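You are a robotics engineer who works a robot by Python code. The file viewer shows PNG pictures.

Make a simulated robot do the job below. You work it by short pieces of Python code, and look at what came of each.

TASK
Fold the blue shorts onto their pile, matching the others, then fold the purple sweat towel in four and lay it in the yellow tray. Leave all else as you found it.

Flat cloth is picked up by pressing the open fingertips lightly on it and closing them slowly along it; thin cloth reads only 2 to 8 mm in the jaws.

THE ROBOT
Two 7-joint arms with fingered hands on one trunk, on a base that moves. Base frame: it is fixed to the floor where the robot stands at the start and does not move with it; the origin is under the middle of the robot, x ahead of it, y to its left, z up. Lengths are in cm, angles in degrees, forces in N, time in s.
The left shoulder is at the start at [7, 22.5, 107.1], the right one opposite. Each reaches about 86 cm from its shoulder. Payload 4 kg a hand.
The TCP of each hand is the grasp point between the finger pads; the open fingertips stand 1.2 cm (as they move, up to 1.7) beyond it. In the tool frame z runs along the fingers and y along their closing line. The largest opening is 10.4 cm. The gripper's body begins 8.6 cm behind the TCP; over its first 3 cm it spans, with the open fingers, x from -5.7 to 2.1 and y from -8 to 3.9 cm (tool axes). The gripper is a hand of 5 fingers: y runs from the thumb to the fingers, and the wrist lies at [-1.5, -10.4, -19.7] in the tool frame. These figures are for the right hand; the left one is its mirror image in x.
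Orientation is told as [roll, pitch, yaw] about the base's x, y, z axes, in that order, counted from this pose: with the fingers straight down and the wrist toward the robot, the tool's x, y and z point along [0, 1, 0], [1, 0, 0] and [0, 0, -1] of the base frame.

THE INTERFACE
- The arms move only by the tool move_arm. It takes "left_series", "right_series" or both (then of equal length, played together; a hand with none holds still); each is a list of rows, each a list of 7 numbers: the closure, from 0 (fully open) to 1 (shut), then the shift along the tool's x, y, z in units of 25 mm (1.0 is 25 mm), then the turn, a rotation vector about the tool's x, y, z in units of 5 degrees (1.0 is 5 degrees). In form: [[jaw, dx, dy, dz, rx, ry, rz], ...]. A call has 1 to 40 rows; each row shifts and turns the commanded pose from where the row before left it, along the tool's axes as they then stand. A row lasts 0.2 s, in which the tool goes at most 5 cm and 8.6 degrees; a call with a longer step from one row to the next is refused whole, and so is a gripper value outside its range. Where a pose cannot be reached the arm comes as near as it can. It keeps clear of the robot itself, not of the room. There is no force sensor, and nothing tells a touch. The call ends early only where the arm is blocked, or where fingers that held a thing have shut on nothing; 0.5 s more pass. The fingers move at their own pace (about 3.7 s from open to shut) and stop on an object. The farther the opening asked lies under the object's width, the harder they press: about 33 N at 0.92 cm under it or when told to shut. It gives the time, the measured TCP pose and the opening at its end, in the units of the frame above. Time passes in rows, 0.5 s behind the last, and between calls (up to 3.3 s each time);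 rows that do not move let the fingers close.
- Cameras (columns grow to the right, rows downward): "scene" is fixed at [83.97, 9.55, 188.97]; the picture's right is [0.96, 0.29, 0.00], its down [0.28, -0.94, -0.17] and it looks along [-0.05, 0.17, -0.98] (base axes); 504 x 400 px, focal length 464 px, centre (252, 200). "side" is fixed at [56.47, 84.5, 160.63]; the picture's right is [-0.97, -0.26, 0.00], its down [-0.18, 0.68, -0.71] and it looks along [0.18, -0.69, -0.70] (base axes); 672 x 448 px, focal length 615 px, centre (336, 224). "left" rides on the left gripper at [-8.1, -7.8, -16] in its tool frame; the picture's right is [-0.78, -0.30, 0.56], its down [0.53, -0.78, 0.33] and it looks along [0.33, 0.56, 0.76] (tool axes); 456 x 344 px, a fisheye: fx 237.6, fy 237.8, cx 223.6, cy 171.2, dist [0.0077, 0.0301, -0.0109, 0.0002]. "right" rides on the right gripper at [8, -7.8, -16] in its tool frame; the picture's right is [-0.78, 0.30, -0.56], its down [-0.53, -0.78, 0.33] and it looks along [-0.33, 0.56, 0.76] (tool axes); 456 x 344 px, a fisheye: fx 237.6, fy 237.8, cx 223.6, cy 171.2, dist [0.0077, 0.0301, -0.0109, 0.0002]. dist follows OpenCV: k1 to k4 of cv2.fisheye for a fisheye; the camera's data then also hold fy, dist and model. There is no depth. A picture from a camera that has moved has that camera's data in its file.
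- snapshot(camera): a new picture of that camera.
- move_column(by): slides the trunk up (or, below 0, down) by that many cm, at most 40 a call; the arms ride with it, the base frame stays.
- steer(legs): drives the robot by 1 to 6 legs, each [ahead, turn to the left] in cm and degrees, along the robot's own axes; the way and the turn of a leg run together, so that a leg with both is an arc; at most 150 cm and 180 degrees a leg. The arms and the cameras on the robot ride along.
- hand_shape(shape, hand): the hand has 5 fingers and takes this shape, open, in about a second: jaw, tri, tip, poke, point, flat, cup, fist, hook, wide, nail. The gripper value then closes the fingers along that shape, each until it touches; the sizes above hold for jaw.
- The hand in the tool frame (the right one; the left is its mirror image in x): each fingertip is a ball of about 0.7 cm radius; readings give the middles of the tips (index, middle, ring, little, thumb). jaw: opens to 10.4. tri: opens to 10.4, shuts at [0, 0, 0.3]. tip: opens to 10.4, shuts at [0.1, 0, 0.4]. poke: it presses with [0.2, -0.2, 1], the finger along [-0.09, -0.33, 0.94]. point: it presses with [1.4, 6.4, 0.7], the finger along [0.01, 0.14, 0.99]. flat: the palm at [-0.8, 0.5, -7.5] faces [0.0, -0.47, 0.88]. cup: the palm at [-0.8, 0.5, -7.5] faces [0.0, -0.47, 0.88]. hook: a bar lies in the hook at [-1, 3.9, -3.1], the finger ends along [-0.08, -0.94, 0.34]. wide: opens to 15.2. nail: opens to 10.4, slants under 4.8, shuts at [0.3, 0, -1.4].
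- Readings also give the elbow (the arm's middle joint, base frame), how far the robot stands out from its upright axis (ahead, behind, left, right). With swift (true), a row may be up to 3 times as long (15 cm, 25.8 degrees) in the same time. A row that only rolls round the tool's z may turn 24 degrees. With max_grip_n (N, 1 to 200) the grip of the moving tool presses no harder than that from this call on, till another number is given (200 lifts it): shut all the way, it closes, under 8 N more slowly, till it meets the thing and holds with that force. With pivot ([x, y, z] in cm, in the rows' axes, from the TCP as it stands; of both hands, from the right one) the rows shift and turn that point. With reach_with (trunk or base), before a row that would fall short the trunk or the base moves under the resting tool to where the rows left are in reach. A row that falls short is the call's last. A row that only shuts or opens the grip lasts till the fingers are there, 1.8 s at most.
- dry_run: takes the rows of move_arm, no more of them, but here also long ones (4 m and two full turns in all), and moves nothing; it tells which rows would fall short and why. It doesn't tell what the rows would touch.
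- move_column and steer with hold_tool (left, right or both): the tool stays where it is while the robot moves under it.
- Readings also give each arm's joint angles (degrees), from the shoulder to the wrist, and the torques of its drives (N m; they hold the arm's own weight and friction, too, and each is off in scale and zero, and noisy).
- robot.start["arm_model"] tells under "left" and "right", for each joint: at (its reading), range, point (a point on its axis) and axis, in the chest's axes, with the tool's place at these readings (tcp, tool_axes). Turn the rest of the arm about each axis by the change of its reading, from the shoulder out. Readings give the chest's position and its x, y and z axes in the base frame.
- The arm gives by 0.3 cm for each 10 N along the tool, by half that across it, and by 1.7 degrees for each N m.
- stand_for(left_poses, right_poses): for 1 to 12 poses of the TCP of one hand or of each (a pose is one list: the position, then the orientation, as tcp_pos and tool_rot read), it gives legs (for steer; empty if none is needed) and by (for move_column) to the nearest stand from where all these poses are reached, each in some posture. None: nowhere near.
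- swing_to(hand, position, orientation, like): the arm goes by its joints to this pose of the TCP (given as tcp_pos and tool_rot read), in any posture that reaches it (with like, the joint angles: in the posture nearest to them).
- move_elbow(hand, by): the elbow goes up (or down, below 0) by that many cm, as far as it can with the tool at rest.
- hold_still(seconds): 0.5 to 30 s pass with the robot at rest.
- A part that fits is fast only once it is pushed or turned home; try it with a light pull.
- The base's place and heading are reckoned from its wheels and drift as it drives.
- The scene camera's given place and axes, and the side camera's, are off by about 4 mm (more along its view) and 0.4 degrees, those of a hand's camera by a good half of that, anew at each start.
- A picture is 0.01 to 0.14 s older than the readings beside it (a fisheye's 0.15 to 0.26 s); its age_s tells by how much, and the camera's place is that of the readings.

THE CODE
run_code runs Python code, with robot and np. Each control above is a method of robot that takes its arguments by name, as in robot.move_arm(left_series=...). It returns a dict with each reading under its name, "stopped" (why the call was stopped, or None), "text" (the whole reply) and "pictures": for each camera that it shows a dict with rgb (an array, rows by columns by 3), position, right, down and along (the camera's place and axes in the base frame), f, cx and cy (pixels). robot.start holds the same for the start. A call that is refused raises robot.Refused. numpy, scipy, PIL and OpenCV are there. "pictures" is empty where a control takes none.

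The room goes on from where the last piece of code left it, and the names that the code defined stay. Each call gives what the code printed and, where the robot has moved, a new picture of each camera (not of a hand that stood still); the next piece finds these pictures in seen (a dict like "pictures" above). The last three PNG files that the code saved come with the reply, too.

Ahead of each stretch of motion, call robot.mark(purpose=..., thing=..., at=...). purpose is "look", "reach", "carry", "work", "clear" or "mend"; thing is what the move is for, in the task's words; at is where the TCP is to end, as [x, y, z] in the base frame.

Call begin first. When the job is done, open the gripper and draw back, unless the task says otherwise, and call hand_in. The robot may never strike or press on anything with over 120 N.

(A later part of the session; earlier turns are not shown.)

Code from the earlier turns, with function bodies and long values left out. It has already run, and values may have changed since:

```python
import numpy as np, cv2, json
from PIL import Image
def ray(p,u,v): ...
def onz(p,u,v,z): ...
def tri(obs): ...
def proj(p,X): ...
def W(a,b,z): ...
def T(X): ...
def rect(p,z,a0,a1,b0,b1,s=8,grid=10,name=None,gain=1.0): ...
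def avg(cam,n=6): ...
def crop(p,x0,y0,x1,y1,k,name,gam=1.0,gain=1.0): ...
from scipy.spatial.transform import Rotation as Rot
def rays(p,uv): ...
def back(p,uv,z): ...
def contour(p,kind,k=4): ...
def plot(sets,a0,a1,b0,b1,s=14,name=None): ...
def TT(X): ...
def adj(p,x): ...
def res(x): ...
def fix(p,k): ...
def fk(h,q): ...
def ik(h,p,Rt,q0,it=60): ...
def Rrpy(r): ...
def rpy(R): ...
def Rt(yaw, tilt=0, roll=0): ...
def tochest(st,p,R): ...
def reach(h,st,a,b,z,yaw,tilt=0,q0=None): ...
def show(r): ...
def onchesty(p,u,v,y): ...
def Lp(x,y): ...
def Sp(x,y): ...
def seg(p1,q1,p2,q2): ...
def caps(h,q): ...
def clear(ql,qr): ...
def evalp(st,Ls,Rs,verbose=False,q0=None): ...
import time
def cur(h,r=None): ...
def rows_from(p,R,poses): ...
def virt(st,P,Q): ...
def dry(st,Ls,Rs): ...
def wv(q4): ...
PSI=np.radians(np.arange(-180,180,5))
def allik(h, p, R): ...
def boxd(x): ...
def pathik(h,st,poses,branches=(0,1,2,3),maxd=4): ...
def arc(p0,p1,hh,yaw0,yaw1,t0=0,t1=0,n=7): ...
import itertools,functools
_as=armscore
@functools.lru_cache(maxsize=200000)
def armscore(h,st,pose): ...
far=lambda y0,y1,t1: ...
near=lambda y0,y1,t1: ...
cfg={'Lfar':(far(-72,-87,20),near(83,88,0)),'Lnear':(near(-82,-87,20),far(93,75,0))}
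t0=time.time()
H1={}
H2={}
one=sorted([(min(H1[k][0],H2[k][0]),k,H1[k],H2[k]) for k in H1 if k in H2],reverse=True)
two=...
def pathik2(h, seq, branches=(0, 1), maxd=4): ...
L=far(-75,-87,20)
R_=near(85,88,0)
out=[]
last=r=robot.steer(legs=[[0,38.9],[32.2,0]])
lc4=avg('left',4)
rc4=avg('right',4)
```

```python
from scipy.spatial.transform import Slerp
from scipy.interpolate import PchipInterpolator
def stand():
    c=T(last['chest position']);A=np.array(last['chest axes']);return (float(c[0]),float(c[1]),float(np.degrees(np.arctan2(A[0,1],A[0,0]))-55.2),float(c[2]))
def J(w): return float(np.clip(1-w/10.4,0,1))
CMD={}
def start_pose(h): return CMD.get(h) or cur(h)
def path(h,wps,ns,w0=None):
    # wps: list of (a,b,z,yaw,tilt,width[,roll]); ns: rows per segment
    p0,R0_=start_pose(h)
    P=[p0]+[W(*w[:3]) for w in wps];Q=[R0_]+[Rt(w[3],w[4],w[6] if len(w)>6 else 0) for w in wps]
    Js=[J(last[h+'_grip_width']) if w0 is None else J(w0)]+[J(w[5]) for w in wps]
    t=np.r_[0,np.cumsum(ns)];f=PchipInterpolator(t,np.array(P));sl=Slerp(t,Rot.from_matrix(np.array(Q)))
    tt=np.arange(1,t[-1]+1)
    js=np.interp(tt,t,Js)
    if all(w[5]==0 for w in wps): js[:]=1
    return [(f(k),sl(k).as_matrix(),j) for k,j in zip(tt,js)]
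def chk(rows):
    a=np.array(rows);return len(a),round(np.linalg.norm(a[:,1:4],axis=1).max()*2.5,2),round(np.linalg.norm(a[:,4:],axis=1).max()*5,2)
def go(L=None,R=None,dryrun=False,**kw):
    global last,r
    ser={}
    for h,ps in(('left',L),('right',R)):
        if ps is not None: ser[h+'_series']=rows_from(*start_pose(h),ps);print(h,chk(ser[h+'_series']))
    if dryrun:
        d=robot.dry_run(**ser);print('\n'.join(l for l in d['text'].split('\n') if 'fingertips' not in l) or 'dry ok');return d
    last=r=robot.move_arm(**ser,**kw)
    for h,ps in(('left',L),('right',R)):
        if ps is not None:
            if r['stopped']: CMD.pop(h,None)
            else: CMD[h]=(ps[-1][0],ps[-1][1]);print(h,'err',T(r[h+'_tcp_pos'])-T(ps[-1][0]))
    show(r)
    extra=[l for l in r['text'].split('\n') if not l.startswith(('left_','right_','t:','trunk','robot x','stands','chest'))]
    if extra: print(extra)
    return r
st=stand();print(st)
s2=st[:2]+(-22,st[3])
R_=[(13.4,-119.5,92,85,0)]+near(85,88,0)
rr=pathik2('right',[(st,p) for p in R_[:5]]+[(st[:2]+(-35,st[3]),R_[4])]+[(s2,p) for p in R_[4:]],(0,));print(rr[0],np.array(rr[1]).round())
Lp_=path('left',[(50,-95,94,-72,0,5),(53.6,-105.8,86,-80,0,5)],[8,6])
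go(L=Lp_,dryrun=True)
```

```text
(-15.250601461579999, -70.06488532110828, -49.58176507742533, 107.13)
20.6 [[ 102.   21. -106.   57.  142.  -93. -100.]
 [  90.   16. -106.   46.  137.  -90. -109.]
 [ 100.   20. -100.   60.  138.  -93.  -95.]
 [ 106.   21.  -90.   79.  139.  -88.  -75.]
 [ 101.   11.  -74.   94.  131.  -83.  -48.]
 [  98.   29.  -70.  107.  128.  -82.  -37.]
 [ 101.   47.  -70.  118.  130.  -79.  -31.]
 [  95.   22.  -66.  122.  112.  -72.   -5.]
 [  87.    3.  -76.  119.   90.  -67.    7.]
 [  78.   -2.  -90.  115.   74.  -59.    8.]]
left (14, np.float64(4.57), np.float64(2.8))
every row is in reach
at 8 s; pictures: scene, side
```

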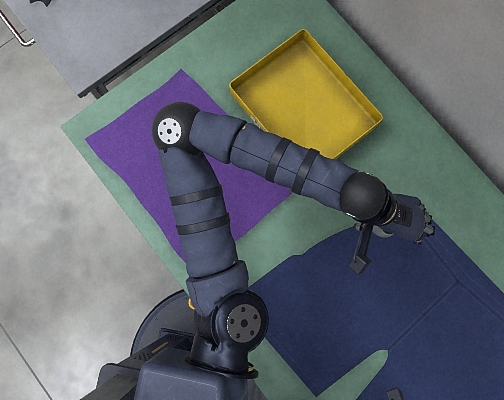

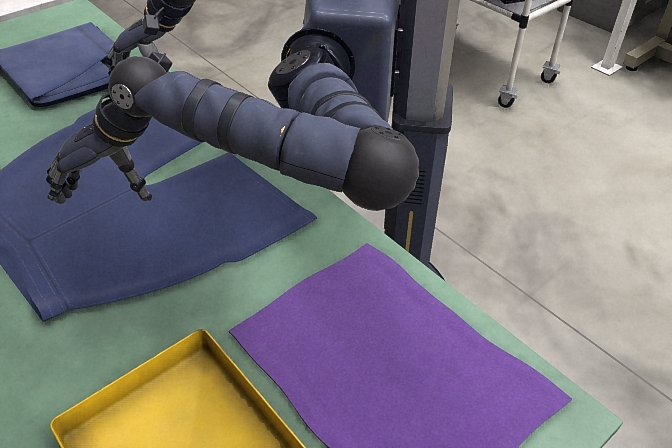

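```python
robot.mark(purpose='reach',thing='blue shorts',at=list(W(13.4,-119.5,86)))
try:
    last=r=robot.swing_to(hand='right',position=[float(v) for v in W(13.4,-119.5,93)],orientation=[float(v) for v in rpy(Rt(85))],like=[102,21,-106,57,142,-93,-100])
    show(r)
    Lp_=path('left',[(50,-95,94,-72,0,5),(53.6,-105.8,85,-80,0,5)],[8,6])
    Rp_=path('right',[(13.4,-119.5,85,85,0,5)],[14])
    go(L=Lp_,R=Rp_,dryrun=True)
except robot.Refused as e: print(e)
```

```text
left T [ 39.74 -67.62 100.1 ] rot [0.  0.  5.6] w 10.36 q [ 62.7 121.8 -45.7 130.3 103.5 -60.4  17.4] elb [ 19.39 -31.58 115.8 ] tq [ 0.7   4.77  4.74 -1.9  -0.24  0.58 -0.01]
right T [  13.36 -119.55   93.01] rot [ -0.2  -0.2 140.4] w 10.38 q [ 99.1  21.4 -97.7  56.4 136.3 -96.8 -97.6] elb [ -15.51 -120.14  111.8 ] tq [21.42 -1.08  9.1  -0.69  1.   -0.12  0.  ]
base [-15.49 -69.77] -49.6 chest [-15.33 -70.01 107.13] t 14.3 stopped None
left (14, np.float64(4.57), np.float64(2.8))
right (14, np.float64(0.57), np.float64(0.02))
every row is in reach
at 14 s; pictures: scene, right, side
```

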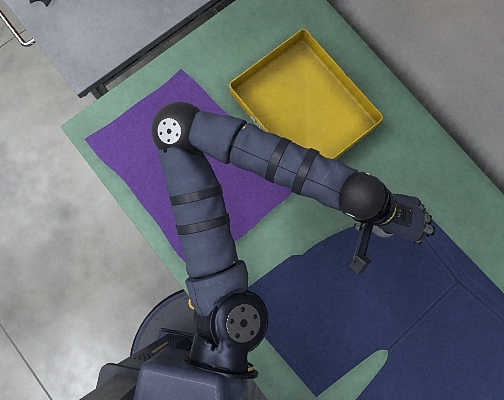

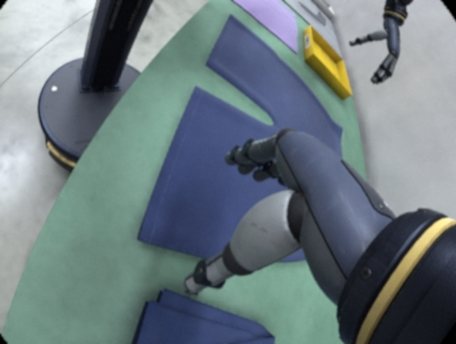

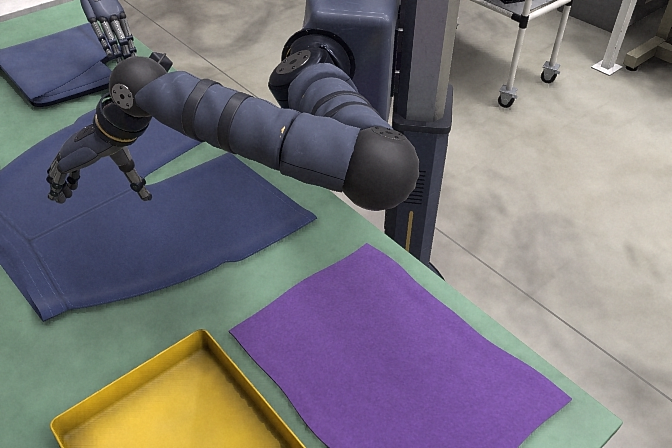

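```python
rc5=avg('right',4)
robot.mark(purpose='reach',thing='blue shorts',at=list(W(53.6,-105.8,85)))
go(L=Lp_,R=Rp_)
print(r['left_fingertips'],r['right_fingertips'])
lc6=avg('left',4);rc6=avg('right',4)
def tips(h,r=None):
    r=r or last;p,R=cur(h,r);return TT(p+np.array(r[h+'_fingertips'])@R.T)
def rectm(p,z,a0,a1,b0,b1,s,marks=(),gain=1.3,grid=2,name=None):
    im=rect(p,z,a0,a1,b0,b1,s,grid=grid,gain=gain)
    for m in marks: cv2.circle(im,(int((b1-m[1])*s),int((a1-m[0])*s)),int(.7*s),(255,60,60),1)
    if name: Image.fromarray(im).save(name)
    return im
rectm(lc6,80.8,42,64,-120,-94,40,tips('left'),name='c1.png',gain=1.6)
rectm(rc6,80.8,2,24,-132,-106,40,tips('right'),name='c2.png')
rectm(rc5,80.8,2,24,-132,-106,40,tips('right'),name='c3.png')
print(tips('left'),tips('right'))
```

```text
left (14, np.float64(4.57), np.float64(2.8))
right (14, np.float64(0.57), np.float64(0.02))
left err [-0.04 -0.05 -0.01]
right err [ 0.03 -0.05  0.01]
left T [  53.56 -105.85   84.99] rot [  0.1   0.  -24.8] w 4.95 q [ 67.2  33.4 -42.5  56.7  66.7 -70.8 -20.6] elb [ 36.61 -70.03  97.5 ] tq [15.12  2.73  3.9   3.79  0.22  0.61  0.04]
right T [  13.43 -119.55   85.01] rot [  0.1   0.1 140.1] w 4.66 q [  92.3   21.5  -99.8   57.3  133.   -90.4 -101.1] elb [ -15.36 -120.52  108.  ] tq [22.5  -0.29  8.96  0.3   0.97 -0.05  0.08]
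base [-15.49 -69.77] -49.6 chest [-15.31 -70.01 107.09] t 17.6 stopped None
["left joints allow a turn about the tool's z of: [30.0, -120.0]", "right joints allow a turn about the tool's z of: [80.0, -80.0]"]
[[-0.64, 3.16, 0.43], [1.16, 3.18, 0.4], [2.73, 3.32, -0.03], [4.28, 3.39, -1.27], [0.01, -3.31, 0.35]] [[0.65, 3.02, 0.38], [-1.07, 3.13, 0.41], [-2.71, 3.27, 0.01], [-4.34, 3.54, -1.23], [0.02, -2.87, 0.3]]
[[  53.48 -109.07   84.56]
 [  55.25 -108.78   84.59]
 [  56.82 -108.64   85.02]
 [  58.36 -108.44   86.27]
 [  52.99 -102.58   84.64]] [[  13.05 -116.48   84.63]
 [  14.77 -116.53   84.59]
 [  16.42 -116.53   84.99]
 [  18.07 -116.4    86.23]
 [  13.15 -122.4    84.72]]
at 18 s; pictures: scene, right, left, side, c1.png, c2.png, c3.png
```

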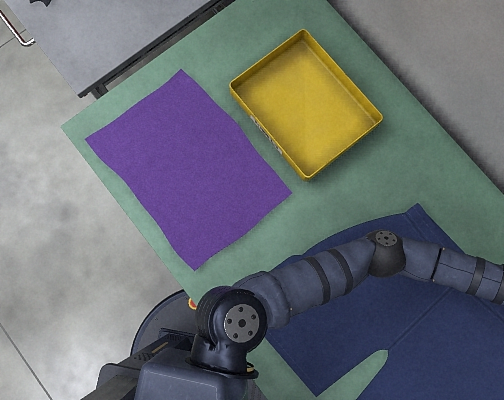

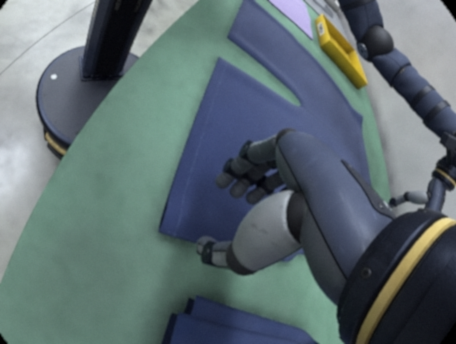

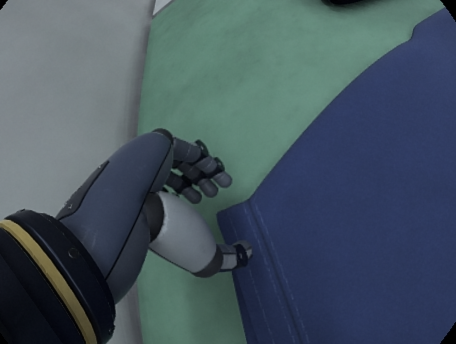

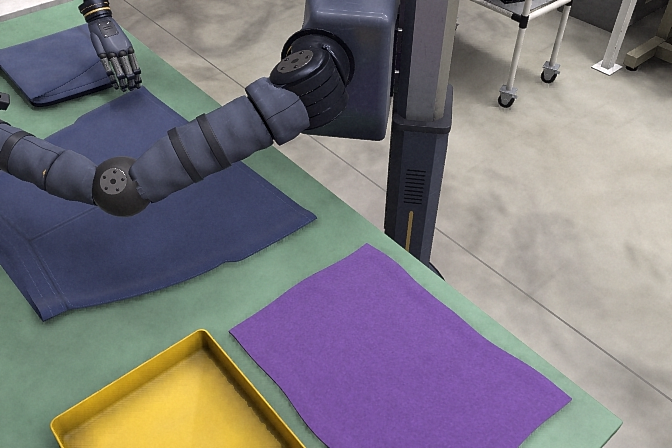

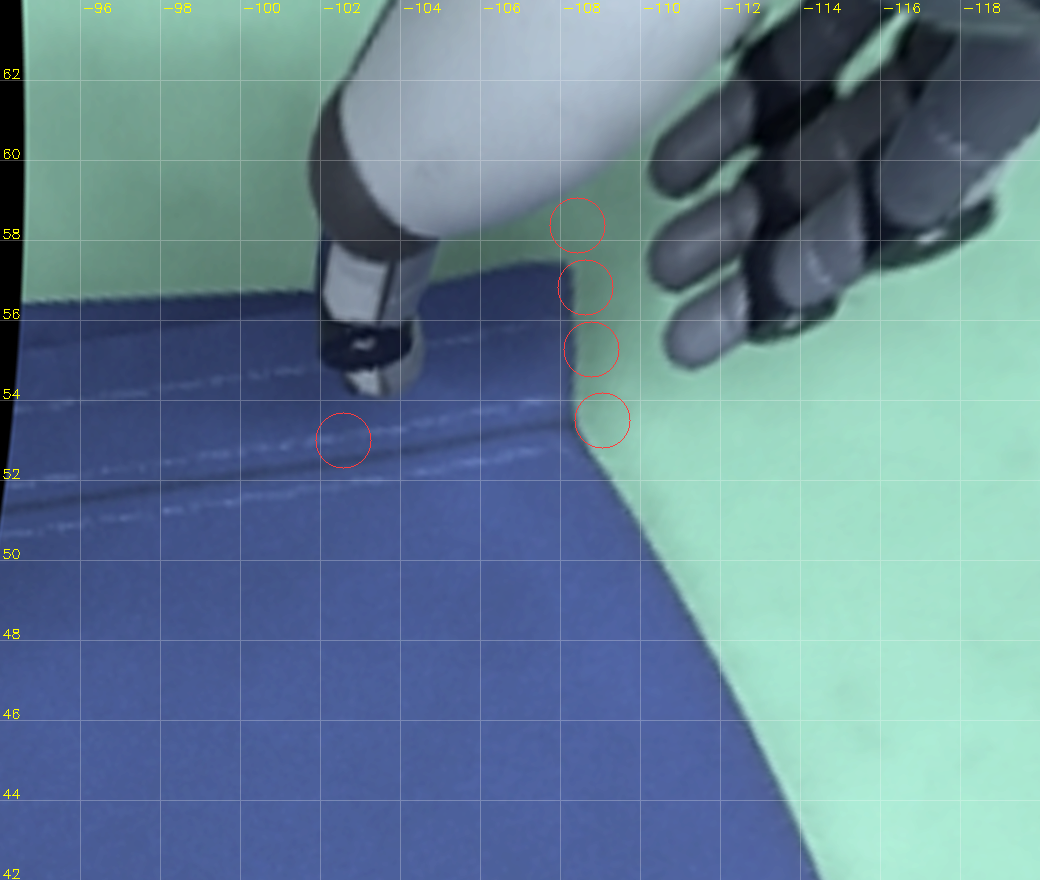

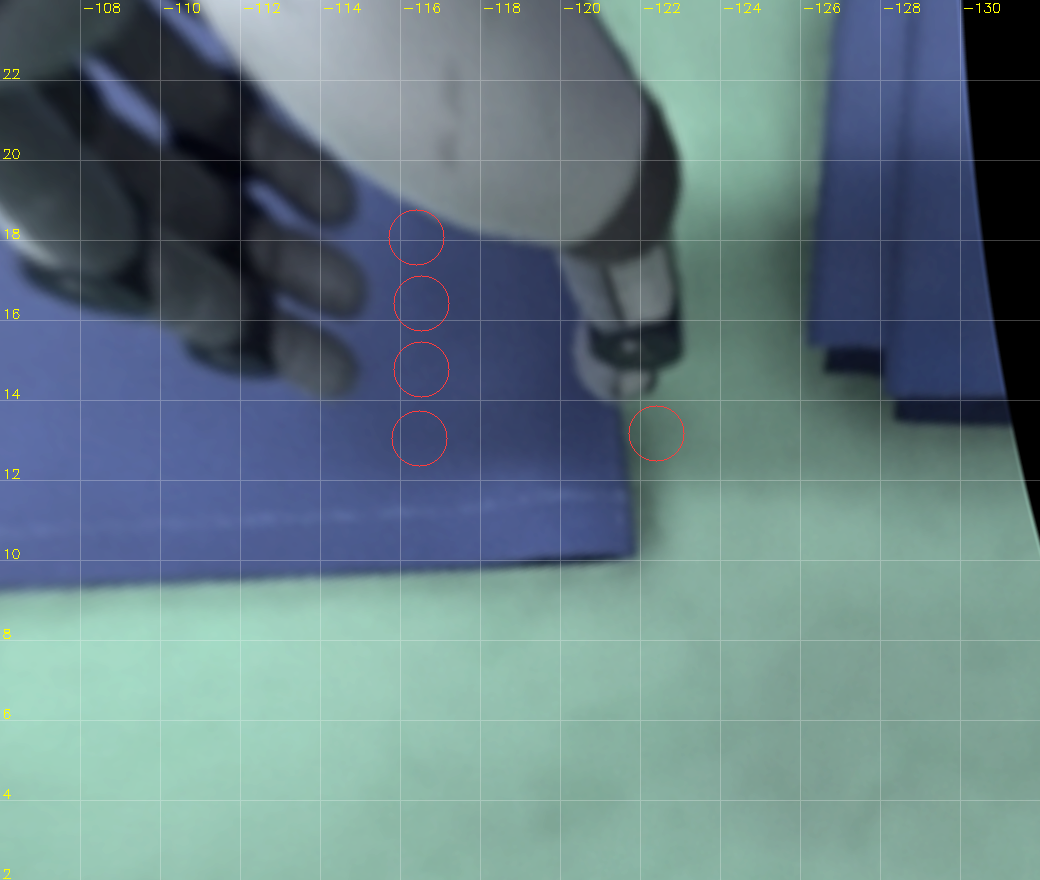

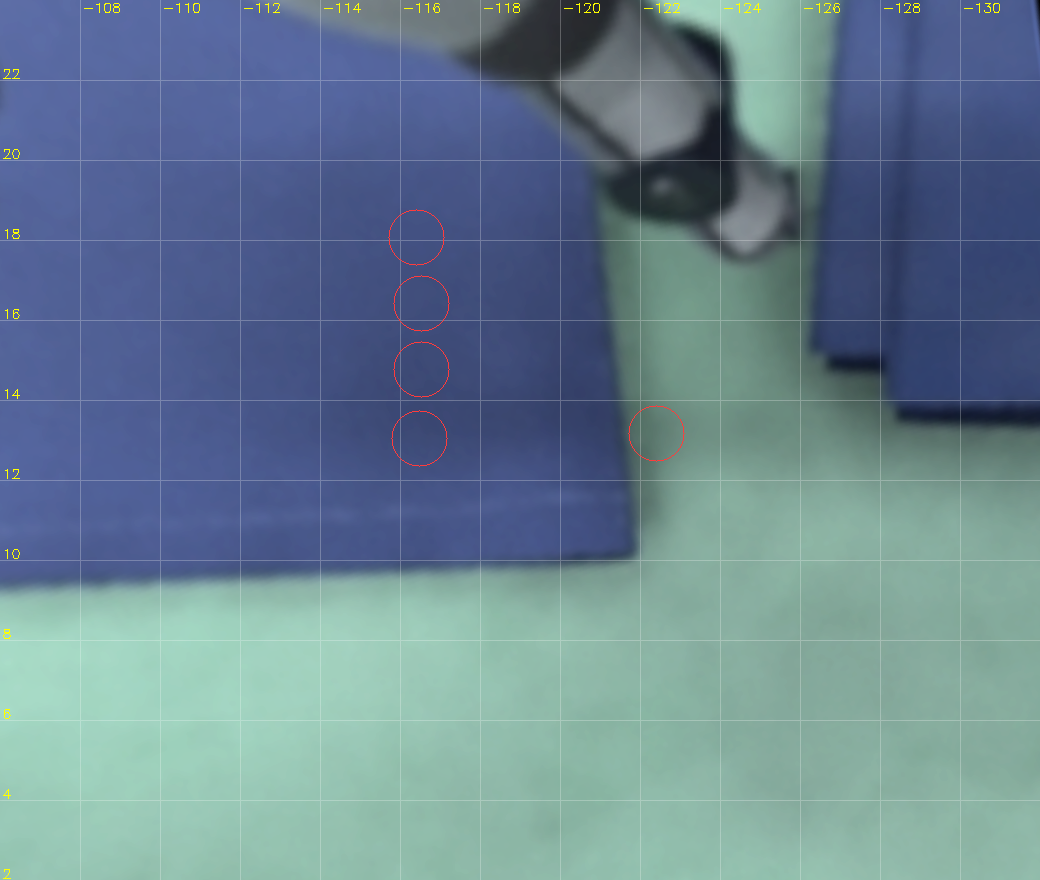

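```python
def force(h,r1,r0):
    q=r1[h+'_joint angles'];P,R,pts,axs=fk(h,q);Jv=np.cross(axs,P-pts)/100
    dt=np.array(r1[h+'_joint torques'])-np.array(r0[h+'_joint torques'])
    return -np.linalg.lstsq(Jv,dt,rcond=None)[0]
r0=last
robot.mark(purpose='reach',thing='blue shorts',at=list(W(53.9,-106.1,81.35)))
go(L=path('left',[(53.9,-106.1,82.6,-85,0,5),(53.9,-106.1,81.35,-85,0,5)],[3,4],5),R=path('right',[(13.2,-119.7,82.6,90,0,5),(13.2,-119.7,81.35,90,0,5)],[3,4],5))
for h in['left','right']:print(force(h,last,r0),last[h+'_fingertips'])
```

```text
left (7, np.float64(0.99), np.float64(1.67))
right (7, np.float64(0.98), np.float64(1.67))
left err [-0.02 -0.01  0.05]
right err [-0.01 -0.03  0.07]
left T [  53.88 -106.11   81.4 ] rot [  0.    0.1 -29.9] w 4.95 q [ 65.8  30.9 -41.8  49.8  69.6 -68.5 -31.1] elb [ 35.91 -71.12  96.6 ] tq [15.56  1.94  3.24  3.74  0.33  0.35 -0.01]
right T [  13.19 -119.73   81.42] rot [  0.1   0.  145.1] w 4.99 q [  89.3   19.2 -101.9   53.5  132.2  -91.2 -108.5] elb [ -14.18 -119.95  106.3 ] tq [21.5   0.54  8.65 -0.1   0.82 -0.02  0.03]
base [-15.49 -69.77] -49.6 chest [-15.35 -70.   107.12] t 19.5 stopped None
["left joints allow a turn about the tool's z of: [20.0, -120.0]", "right joints allow a turn about the tool's z of: [80.0, -70.0]"]
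[ 0.2   0.94 -0.08] [[-0.64, 3.16, 0.43], [1.16, 3.18, 0.4], [2.73, 3.32, -0.03], [4.28, 3.39, -1.27], [0.01, -3.31, 0.35]]
[-0.44  1.09  1.72] [[0.68, 3.23, 0.45], [-1.12, 3.2, 0.44], [-2.71, 3.27, 0.01], [-4.34, 3.54, -1.23], [0.02, -3.32, 0.33]]
at 19 s; pictures: scene, right, left, side
```

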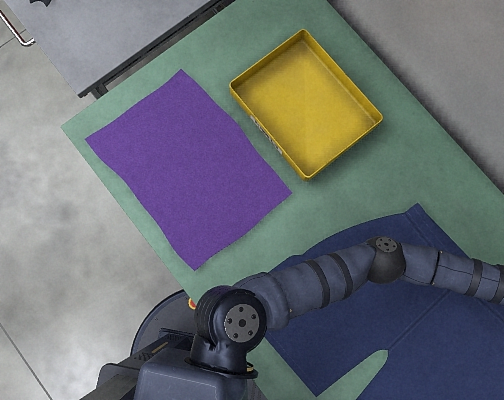

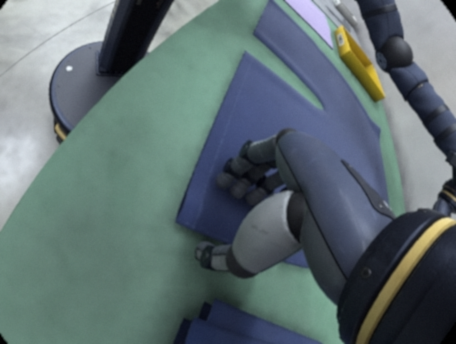

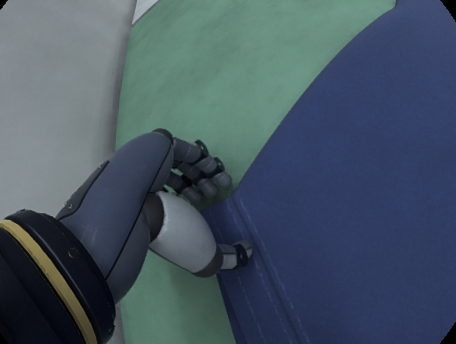

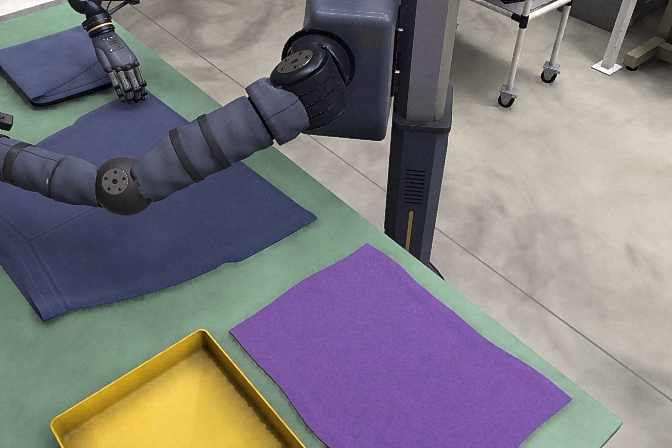

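```python
r1=last
go(L=path('left',[(53.9,-106.1,80.95,-85,0,5)],[2],5),R=path('right',[(13.2,-119.7,80.95,90,0,5)],[2],5))
for h in['left','right']:print(force(h,last,r1),last[h+'_fingertips'])
def hands(n=3,gain=1.5):
    l=avg('left',n);r_=avg('right',n)
    a=np.clip(l['rgb'][110:320,130:330]*gain*1.1,0,255).astype(np.uint8);b=np.clip(r_['rgb'][110:320,126:326]*gain,0,255).astype(np.uint8)
    Image.fromarray(cv2.resize(np.hstack([a,b]),None,fx=4,fy=4,interpolation=cv2.INTER_CUBIC)).save('hands.png');return l,r_
_=hands()
```

```text
left (2, np.float64(0.2), np.float64(0.0))
right (2, np.float64(0.2), np.float64(0.0))
left err [-0.06  0.02  0.45]
right err [-0.05  0.07  0.38]
left T [  53.84 -106.08   81.4 ] rot [  0.1   0.1 -29.9] w 4.95 q [ 65.9  30.8 -41.9  49.6  69.5 -68.4 -31.3] elb [ 35.91 -71.12  96.6 ] tq [12.74  2.52  2.26  3.17 -0.02  0.09 -0.05]
right T [  13.15 -119.63   81.33] rot [ -0.2  -0.2 145. ] w 4.93 q [  89.    19.2 -101.6   53.4  132.2  -91.1 -108.6] elb [ -14.18 -119.95  106.2 ] tq [18.03 -0.16  6.57 -0.04  0.31  0.07 -0.1 ]
base [-15.49 -69.77] -49.6 chest [-15.43 -69.93 107.13] t 20.4 stopped None
["left joints allow a turn about the tool's z of: [20.0, -120.0]", "right joints allow a turn about the tool's z of: [80.0, -70.0]"]
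[ 0.98 -0.62  3.53] [[-0.64, 3.16, 0.43], [1.16, 3.18, 0.4], [2.73, 3.32, -0.03], [4.28, 3.39, -1.27], [-0.04, -3.12, 0.32]]
[ 0.35 -0.75  7.08] [[0.62, 3.05, 0.42], [-1.08, 3.09, 0.36], [-2.71, 3.27, 0.01], [-4.34, 3.54, -1.23], [0.02, -3.32, 0.33]]
at 20 s; pictures: scene, side, hands.png
```

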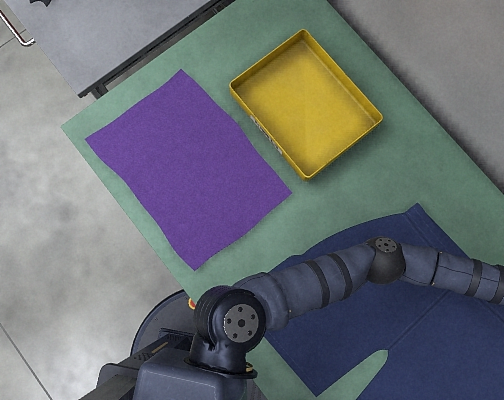

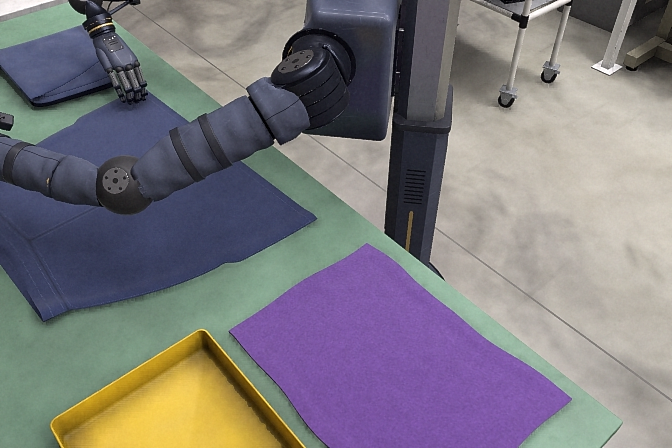

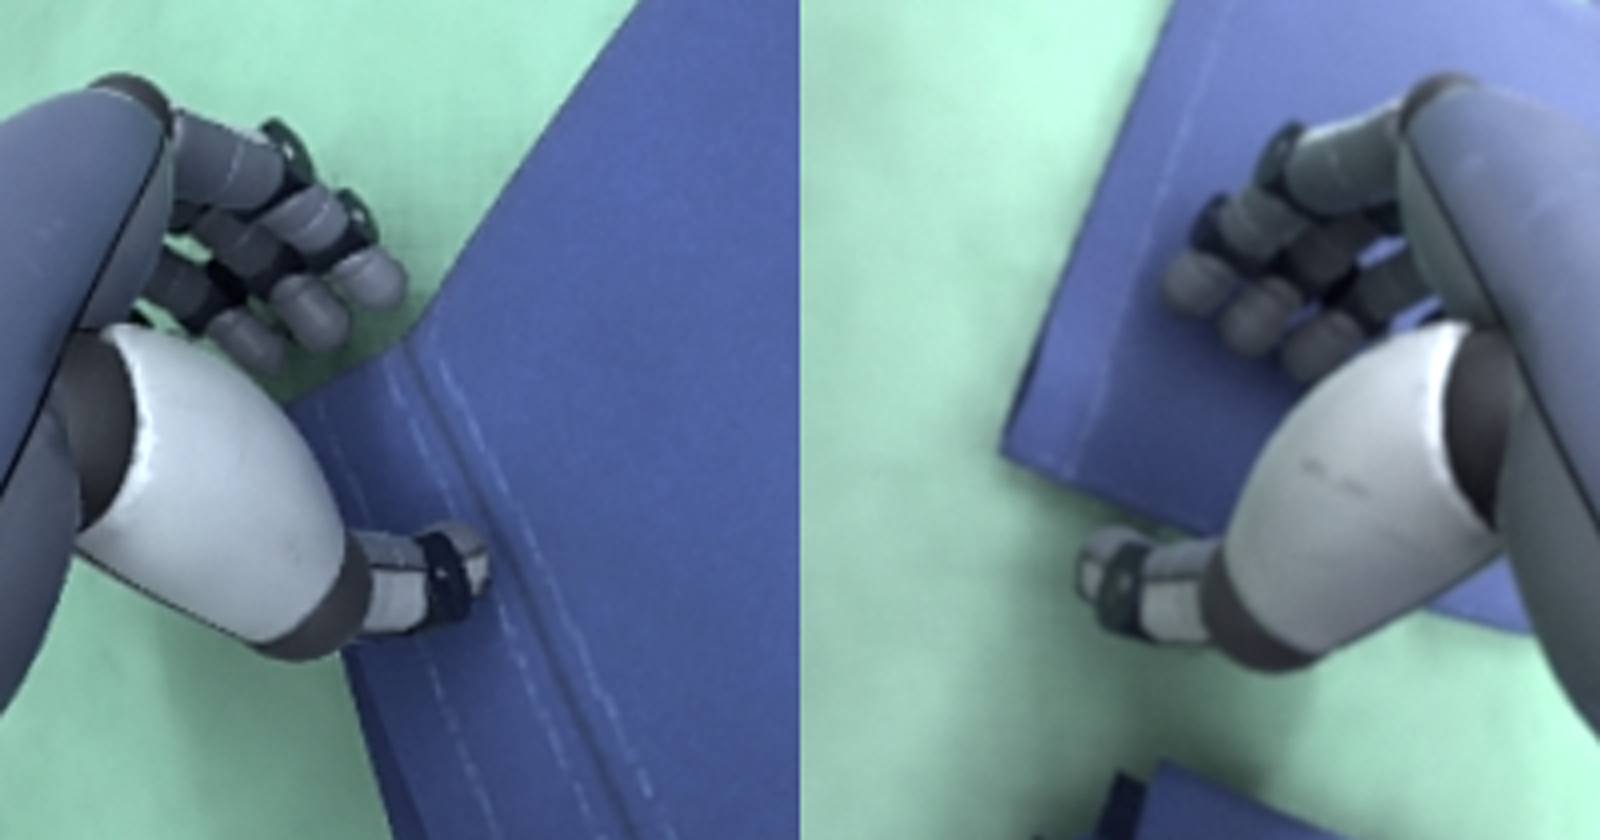

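```python
def closing(h,p0,p1,yaw,w0,tilt=0,step=.42,tail=4,roll=0):
    ws=list(np.arange(w0-step,1.4,-step));n=len(ws)
    return p0,p1,yaw,ws
def closepath(p0,p1,yaw,w0,n,tilt=0,tail=4):
    p0=np.array(p0,float);p1=np.array(p1,float);out=[]
    for w in np.linspace(w0,1.6,n+1)[1:]:
        s=(w0-w)/w0;out.append((W(*(p0+(p1-p0)*s)),Rt(yaw,tilt),J(w)))
    for k in range(tail):
        s=min(1,(w0-1.6+.55*(k+1))/w0);out.append((W(*(p0+(p1-p0)*s)),Rt(yaw,tilt),1.0))
    return out
robot.mark(purpose='reach',thing='blue shorts',at=list(W(53.8,-104.9,81.05)))
go(L=closepath((53.9,-106.1,81.0),(53.8,-104.9,81.05),-85,5,8),R=closepath((13.2,-119.7,81.0),(13.2,-118.5,81.05),90,5,8))
for h in['left','right']:print(force(h,last,r1),last[h+'_fingertips'])
_=hands()
```

```text
left (12, np.float64(0.13), np.float64(0.0))
right (12, np.float64(0.13), np.float64(0.0))
left err [-0.13  0.01  0.23]
right err [-0.04 -0.01  0.24]
left T [  53.67 -104.89   81.28] rot [  0.1  -0.2 -29.9] w 0.77 q [ 63.9  33.1 -41.2  53.6  69.9 -68.7 -30.1] elb [ 36.11 -69.65  96.  ] tq [13.28  2.95  2.98  2.87  0.1   0.06 -0.08]
right T [  13.16 -118.51   81.29] rot [ -0.1   0.  145. ] w 0.59 q [  89.1   20.  -101.4   56.9  131.7  -89.5 -106.4] elb [ -14.65 -120.15  106.2 ] tq [18.72  0.59  6.33  0.49  0.32  0.01 -0.04]
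base [-15.5  -69.76] -49.6 chest [-15.43 -69.93 107.12] t 24.9 stopped None
["left joints allow a turn about the tool's z of: [20.0, -130.0]", "right joints allow a turn about the tool's z of: [80.0, -80.0]"]
[ 1.1  -1.37  2.55] [[-0.33, 1.49, 0.37], [1.14, 1.08, 0.34], [2.69, 0.65, -0.03], [4.3, 0.92, -1.16], [0.01, 0.1, -0.22]]
[1.62 0.69 5.47] [[0.72, 1.07, 0.28], [-1.1, 1.02, 0.36], [-2.7, 0.58, 0.06], [-4.3, 0.82, -1.21], [-0.08, 0.19, -0.2]]
at 26 s; pictures: scene, right, left, side, hands.png
```

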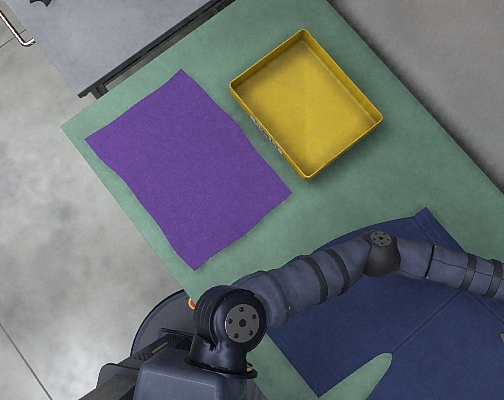

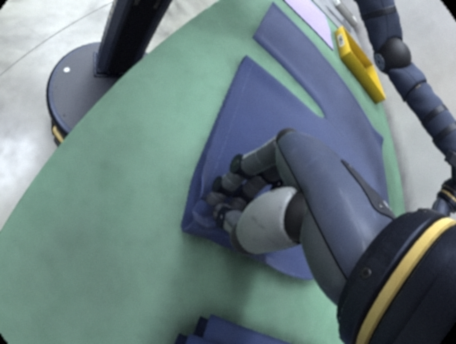

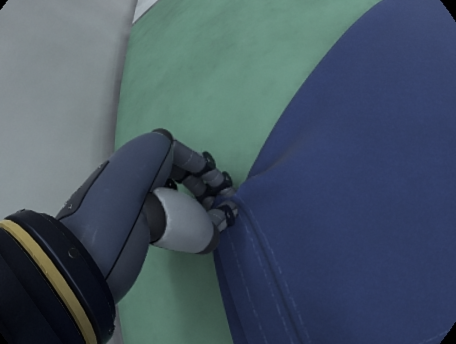

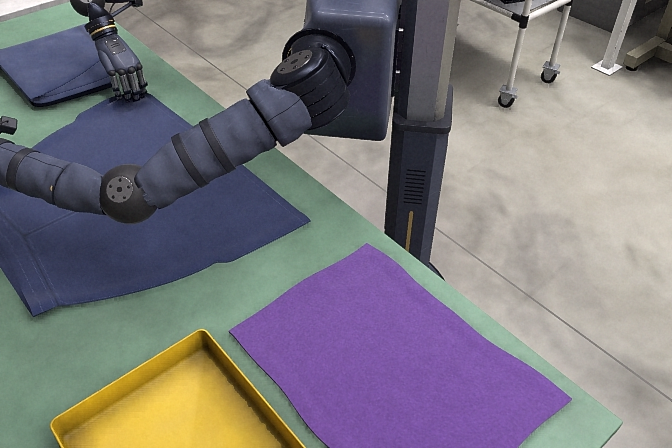

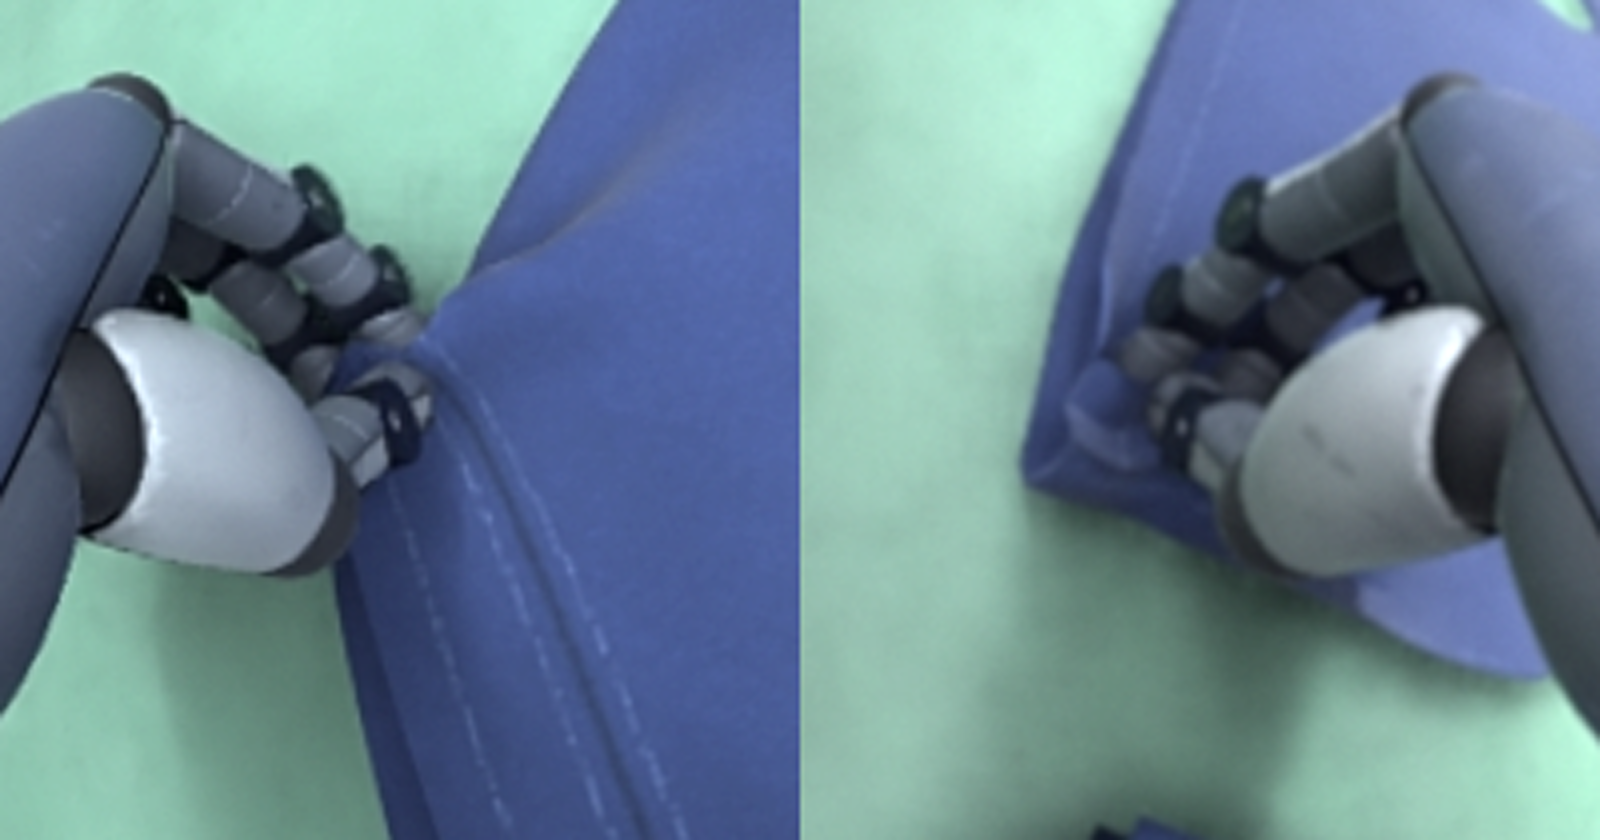

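```python
scN=fix(avg('scene',3),'scene');sdN=fix(avg('side',3),'side')
i1=rect(scN,80.5,-5,65,-130,-50,12,grid=5,gain=1.4,name='c1.png');i2=rect(sdN,80.5,-5,65,-130,-50,12,grid=5,gain=1.3,name='c2.png')
rect(_[1],80.5,-5,65,-130,-50,12,grid=5,gain=1.3,name='c3.png')
```

```text
at 26 s; pictures: c1.png, c2.png, c3.png
```

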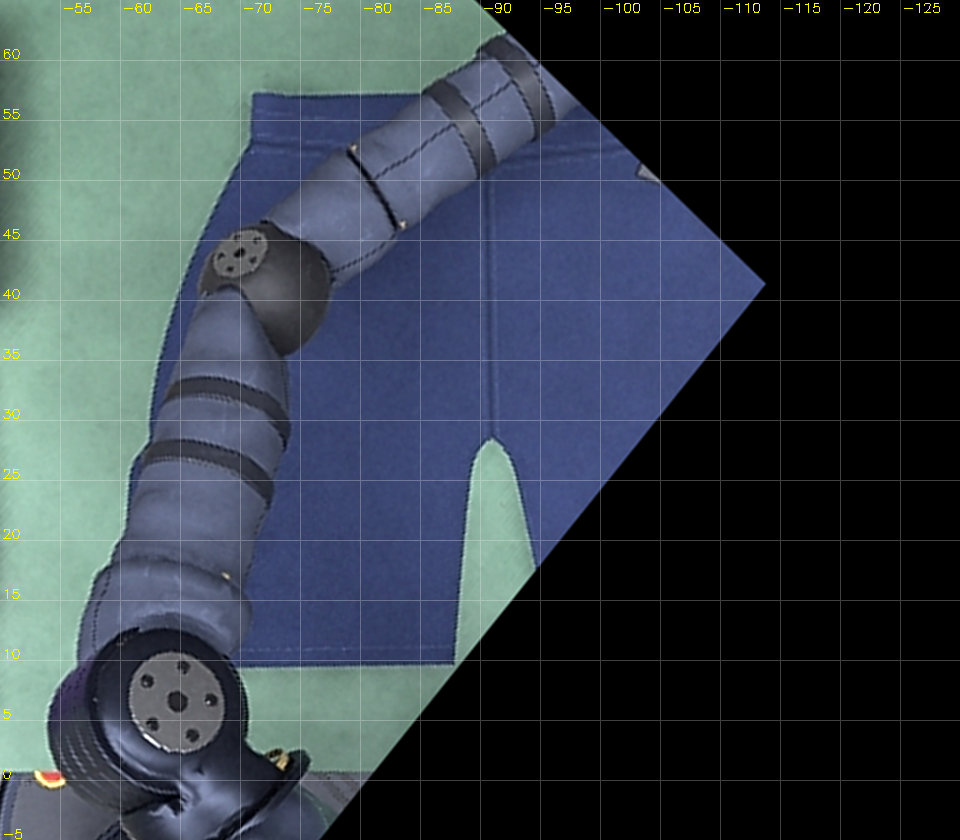

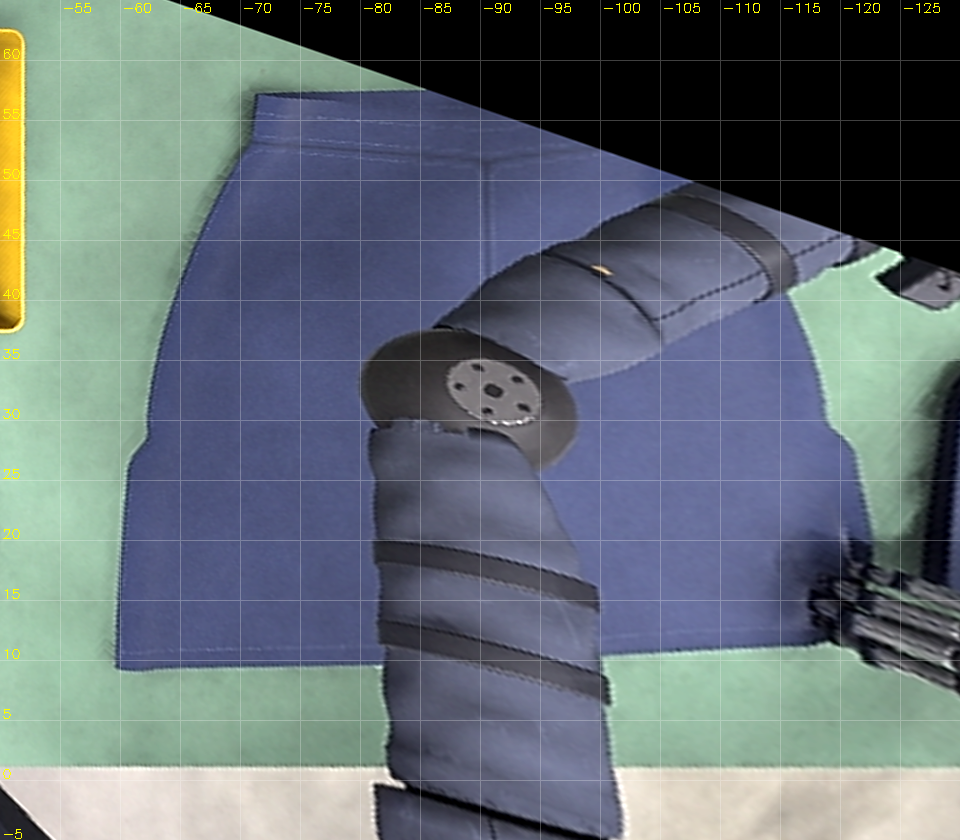

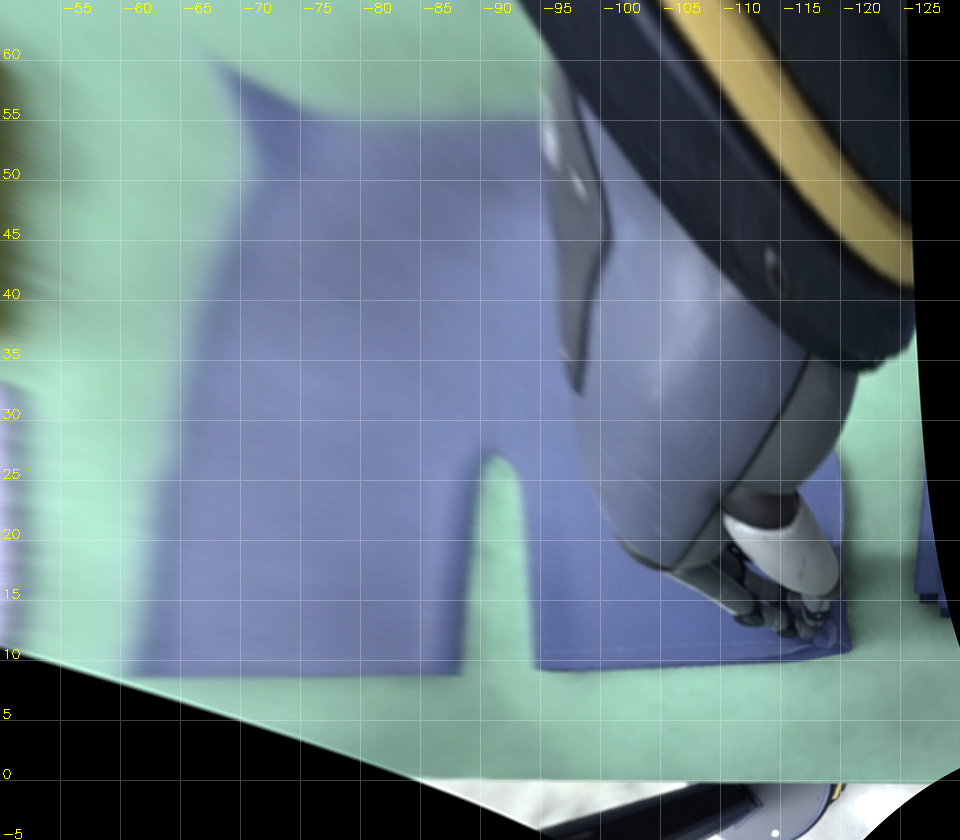

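```python
def arcpts(pa,pb,hh,s,pw=1.0):
    # ellipse between pa and pb, s in 0..1
    pa=np.array(pa,float);pb=np.array(pb,float);c=np.cos(np.pi*s);sn=np.sin(np.pi*s)
    k=1/(abs(c)**pw+abs(sn)**pw)**(1/pw) if pw!=2 else 1
    p=pa+(pb-pa)*(1-c*k)/2;p[2]+=hh*sn*k;return p
ease=lambda t:t*t*(3-2*t)
LA,LB=(53.8,-104.9,81.2),(53.9,-75.4,82.8)
RA,RB=(13.2,-118.5,81.2),(13.9,-63.6,82.8)
ss=[.5*(0.35*t+0.65*ease(t)) for t in np.linspace(0,1,15)[1:]]
Lp_=[(W(*arcpts(LA,LB,12.5,s,1.6)),Rt(-85-4*s,0),1.) for s in ss]
Rp_=[(W(*arcpts(RA,RB,23,s,1.6)),Rt(90,0),1.) for s in ss]
d=go(L=Lp_,R=Rp_,dryrun=True)
if 'every row' in d['text']:
    robot.mark(purpose='work',thing='blue shorts',at=list(Rp_[-1][0]))
    go(L=Lp_,R=Rp_)
```

```text
left (14, np.float64(1.92), np.float64(0.19))
right (14, np.float64(3.52), np.float64(0.0))
every row is in reach
left (14, np.float64(1.92), np.float64(0.19))
right (14, np.float64(3.52), np.float64(0.0))
left err [ 0.01 -0.   -0.04]
right err [ 0.19  0.04 -0.08]
left T [ 53.86 -90.15  94.46] rot [  0.    0.1 -31.8] w 0.59 q [ 64.2  55.8 -33.9  77.3  83.  -85.6 -25.6] elb [ 38.48 -57.29 100.1 ] tq [12.46  4.53  4.91  2.6   0.41  0.52  0.01]
right T [ 13.74 -91.01 104.92] rot [  0.1   0.1 145. ] w 0.35 q [112.6  11.4 -86.2  90.3 143.8 -78.3 -59.4] elb [ -11.87 -115.91  119.7 ] tq [16.4   3.14 10.46 -2.02  0.94  0.34  0.01]
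base [-15.49 -69.77] -49.6 chest [-15.3  -70.   107.04] t 28.9 stopped None
["left joints allow a turn about the tool's z of: [60.0, -180.0]", "right joints allow a turn about the tool's z of: [130.0, -80.0]"]
at 29 s; pictures: scene, right, left, side
```

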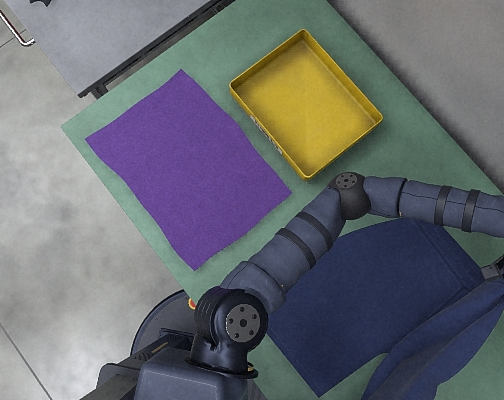

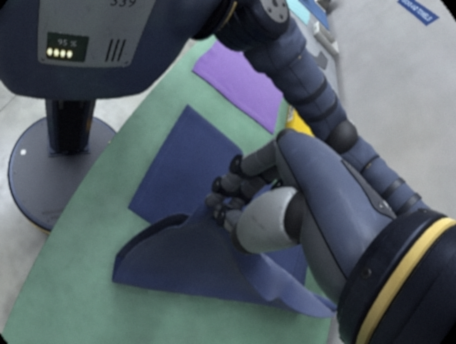

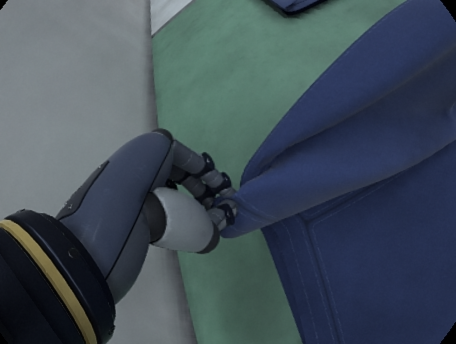

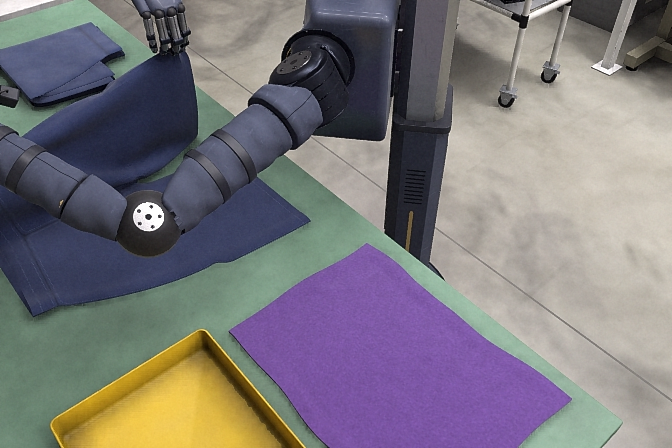

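```python
def second(LB,RB,tl=20,tr=0,yr=90,n=16,send=1.0):
    ss=[.5+(send-.5)*(0.35*t+0.65*ease(t)) for t in np.linspace(0,1,n+1)[1:]]
    Lp=[(W(*arcpts(LA,LB,12.5,s,1.6)),Rt(-87,tl*(s-.5)*2),1.) for s in ss]
    Rp=[(W(*arcpts(RA,RB,23,s,1.6)),Rt(90+(yr-90)*(s-.5)*2,tr*(s-.5)*2),1.) for s in ss]
    return Lp,Rp
for yr,tr in[(90,0),(90,-15),(80,-15),(70,-10)]:
    Lp_,Rp_=second(LB,RB,20,tr,yr);print(yr,tr);d=go(L=Lp_,R=Rp_,dryrun=True)
st=stand()
for hd in[-49.6,-35,-22,-10]:
    s2=st[:2]+(hd,st[3])
    print(hd,pathik2('right',[(s2,p) for p in arc((13.2,-118.5,81.2),(13.9,-63.6,82.8),23,90,90,0,-15)[3:]],(0,))[0],pathik2('left',[(s2,p) for p in arc(LA,LB,12.5,-87,-87,0,20)[3:]],(0,))[0])
l,r_=hands()
crop(r_,60,80,360,340,4,'c1.png',.8,1.4)
```

```text
90 0
left (16, np.float64(1.59), np.float64(1.65))
right (16, np.float64(2.99), np.float64(0.0))
right hand would fall short: row 13, 14, 15, 16 (row 13: the arm would meet the robot's body; short by 1.7 cm and 0.0 degrees; no clear posture reaches the last pose from here; it does with the base -10.0 cm ahead and 0.0 to the left; it does with the tool turned by [9.0, 12.0, 0.0] degrees about the base axes; with reach_with the robot looks for a place from which the rows are in reach)
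90 -15
left (16, np.float64(1.59), np.float64(1.65))
right (16, np.float64(2.99), np.float64(1.24))
right hand would fall short: row 10, 11, 12, 13, 14, 15, 16 (row 10: the arm would meet the robot's body; short by 0.8 cm and 0.0 degrees; no clear posture reaches the last pose from here; it does with the tool turned by [17.0, 25.0, 0.0] degrees about the base axes; with reach_with the robot looks for a place from which the rows are in reach)
80 -15
left (16, np.float64(1.59), np.float64(1.65))
right (16, np.float64(2.99), np.float64(1.49))
right hand would fall short: row 11, 12, 13, 14, 15, 16 (row 11: the arm would meet the robot's body; short by 1.8 cm and 1.0 degrees; no clear posture reaches the last pose from here; it does with the tool turned by [21.0, 21.0, 0.0] degrees about the base axes; with reach_with the robot looks for a place from which the rows are in reach)
70 -10
left (16, np.float64(1.59), np.float64(1.65))
right (16, np.float64(2.99), np.float64(1.84))
right hand would fall short: row 11, 12, 13, 14, 15, 16 (row 11: the arm would meet the robot's body; short by 0.8 cm and 1.0 degrees; no clear posture reaches the last pose from here; it does with the base -20.0 cm ahead and 0.0 to the left; it does with the tool turned by [5.0, 29.0, -4.0] degrees about the base axes; with reach_with the robot looks for a place from which the rows are in reach)
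-49.6 -9.5 35.8
-35 3.3 35.4
-22 15.3 29.1
-10 19.6 -99
at 31 s; pictures: scene, side, hands.png, c1.png
```

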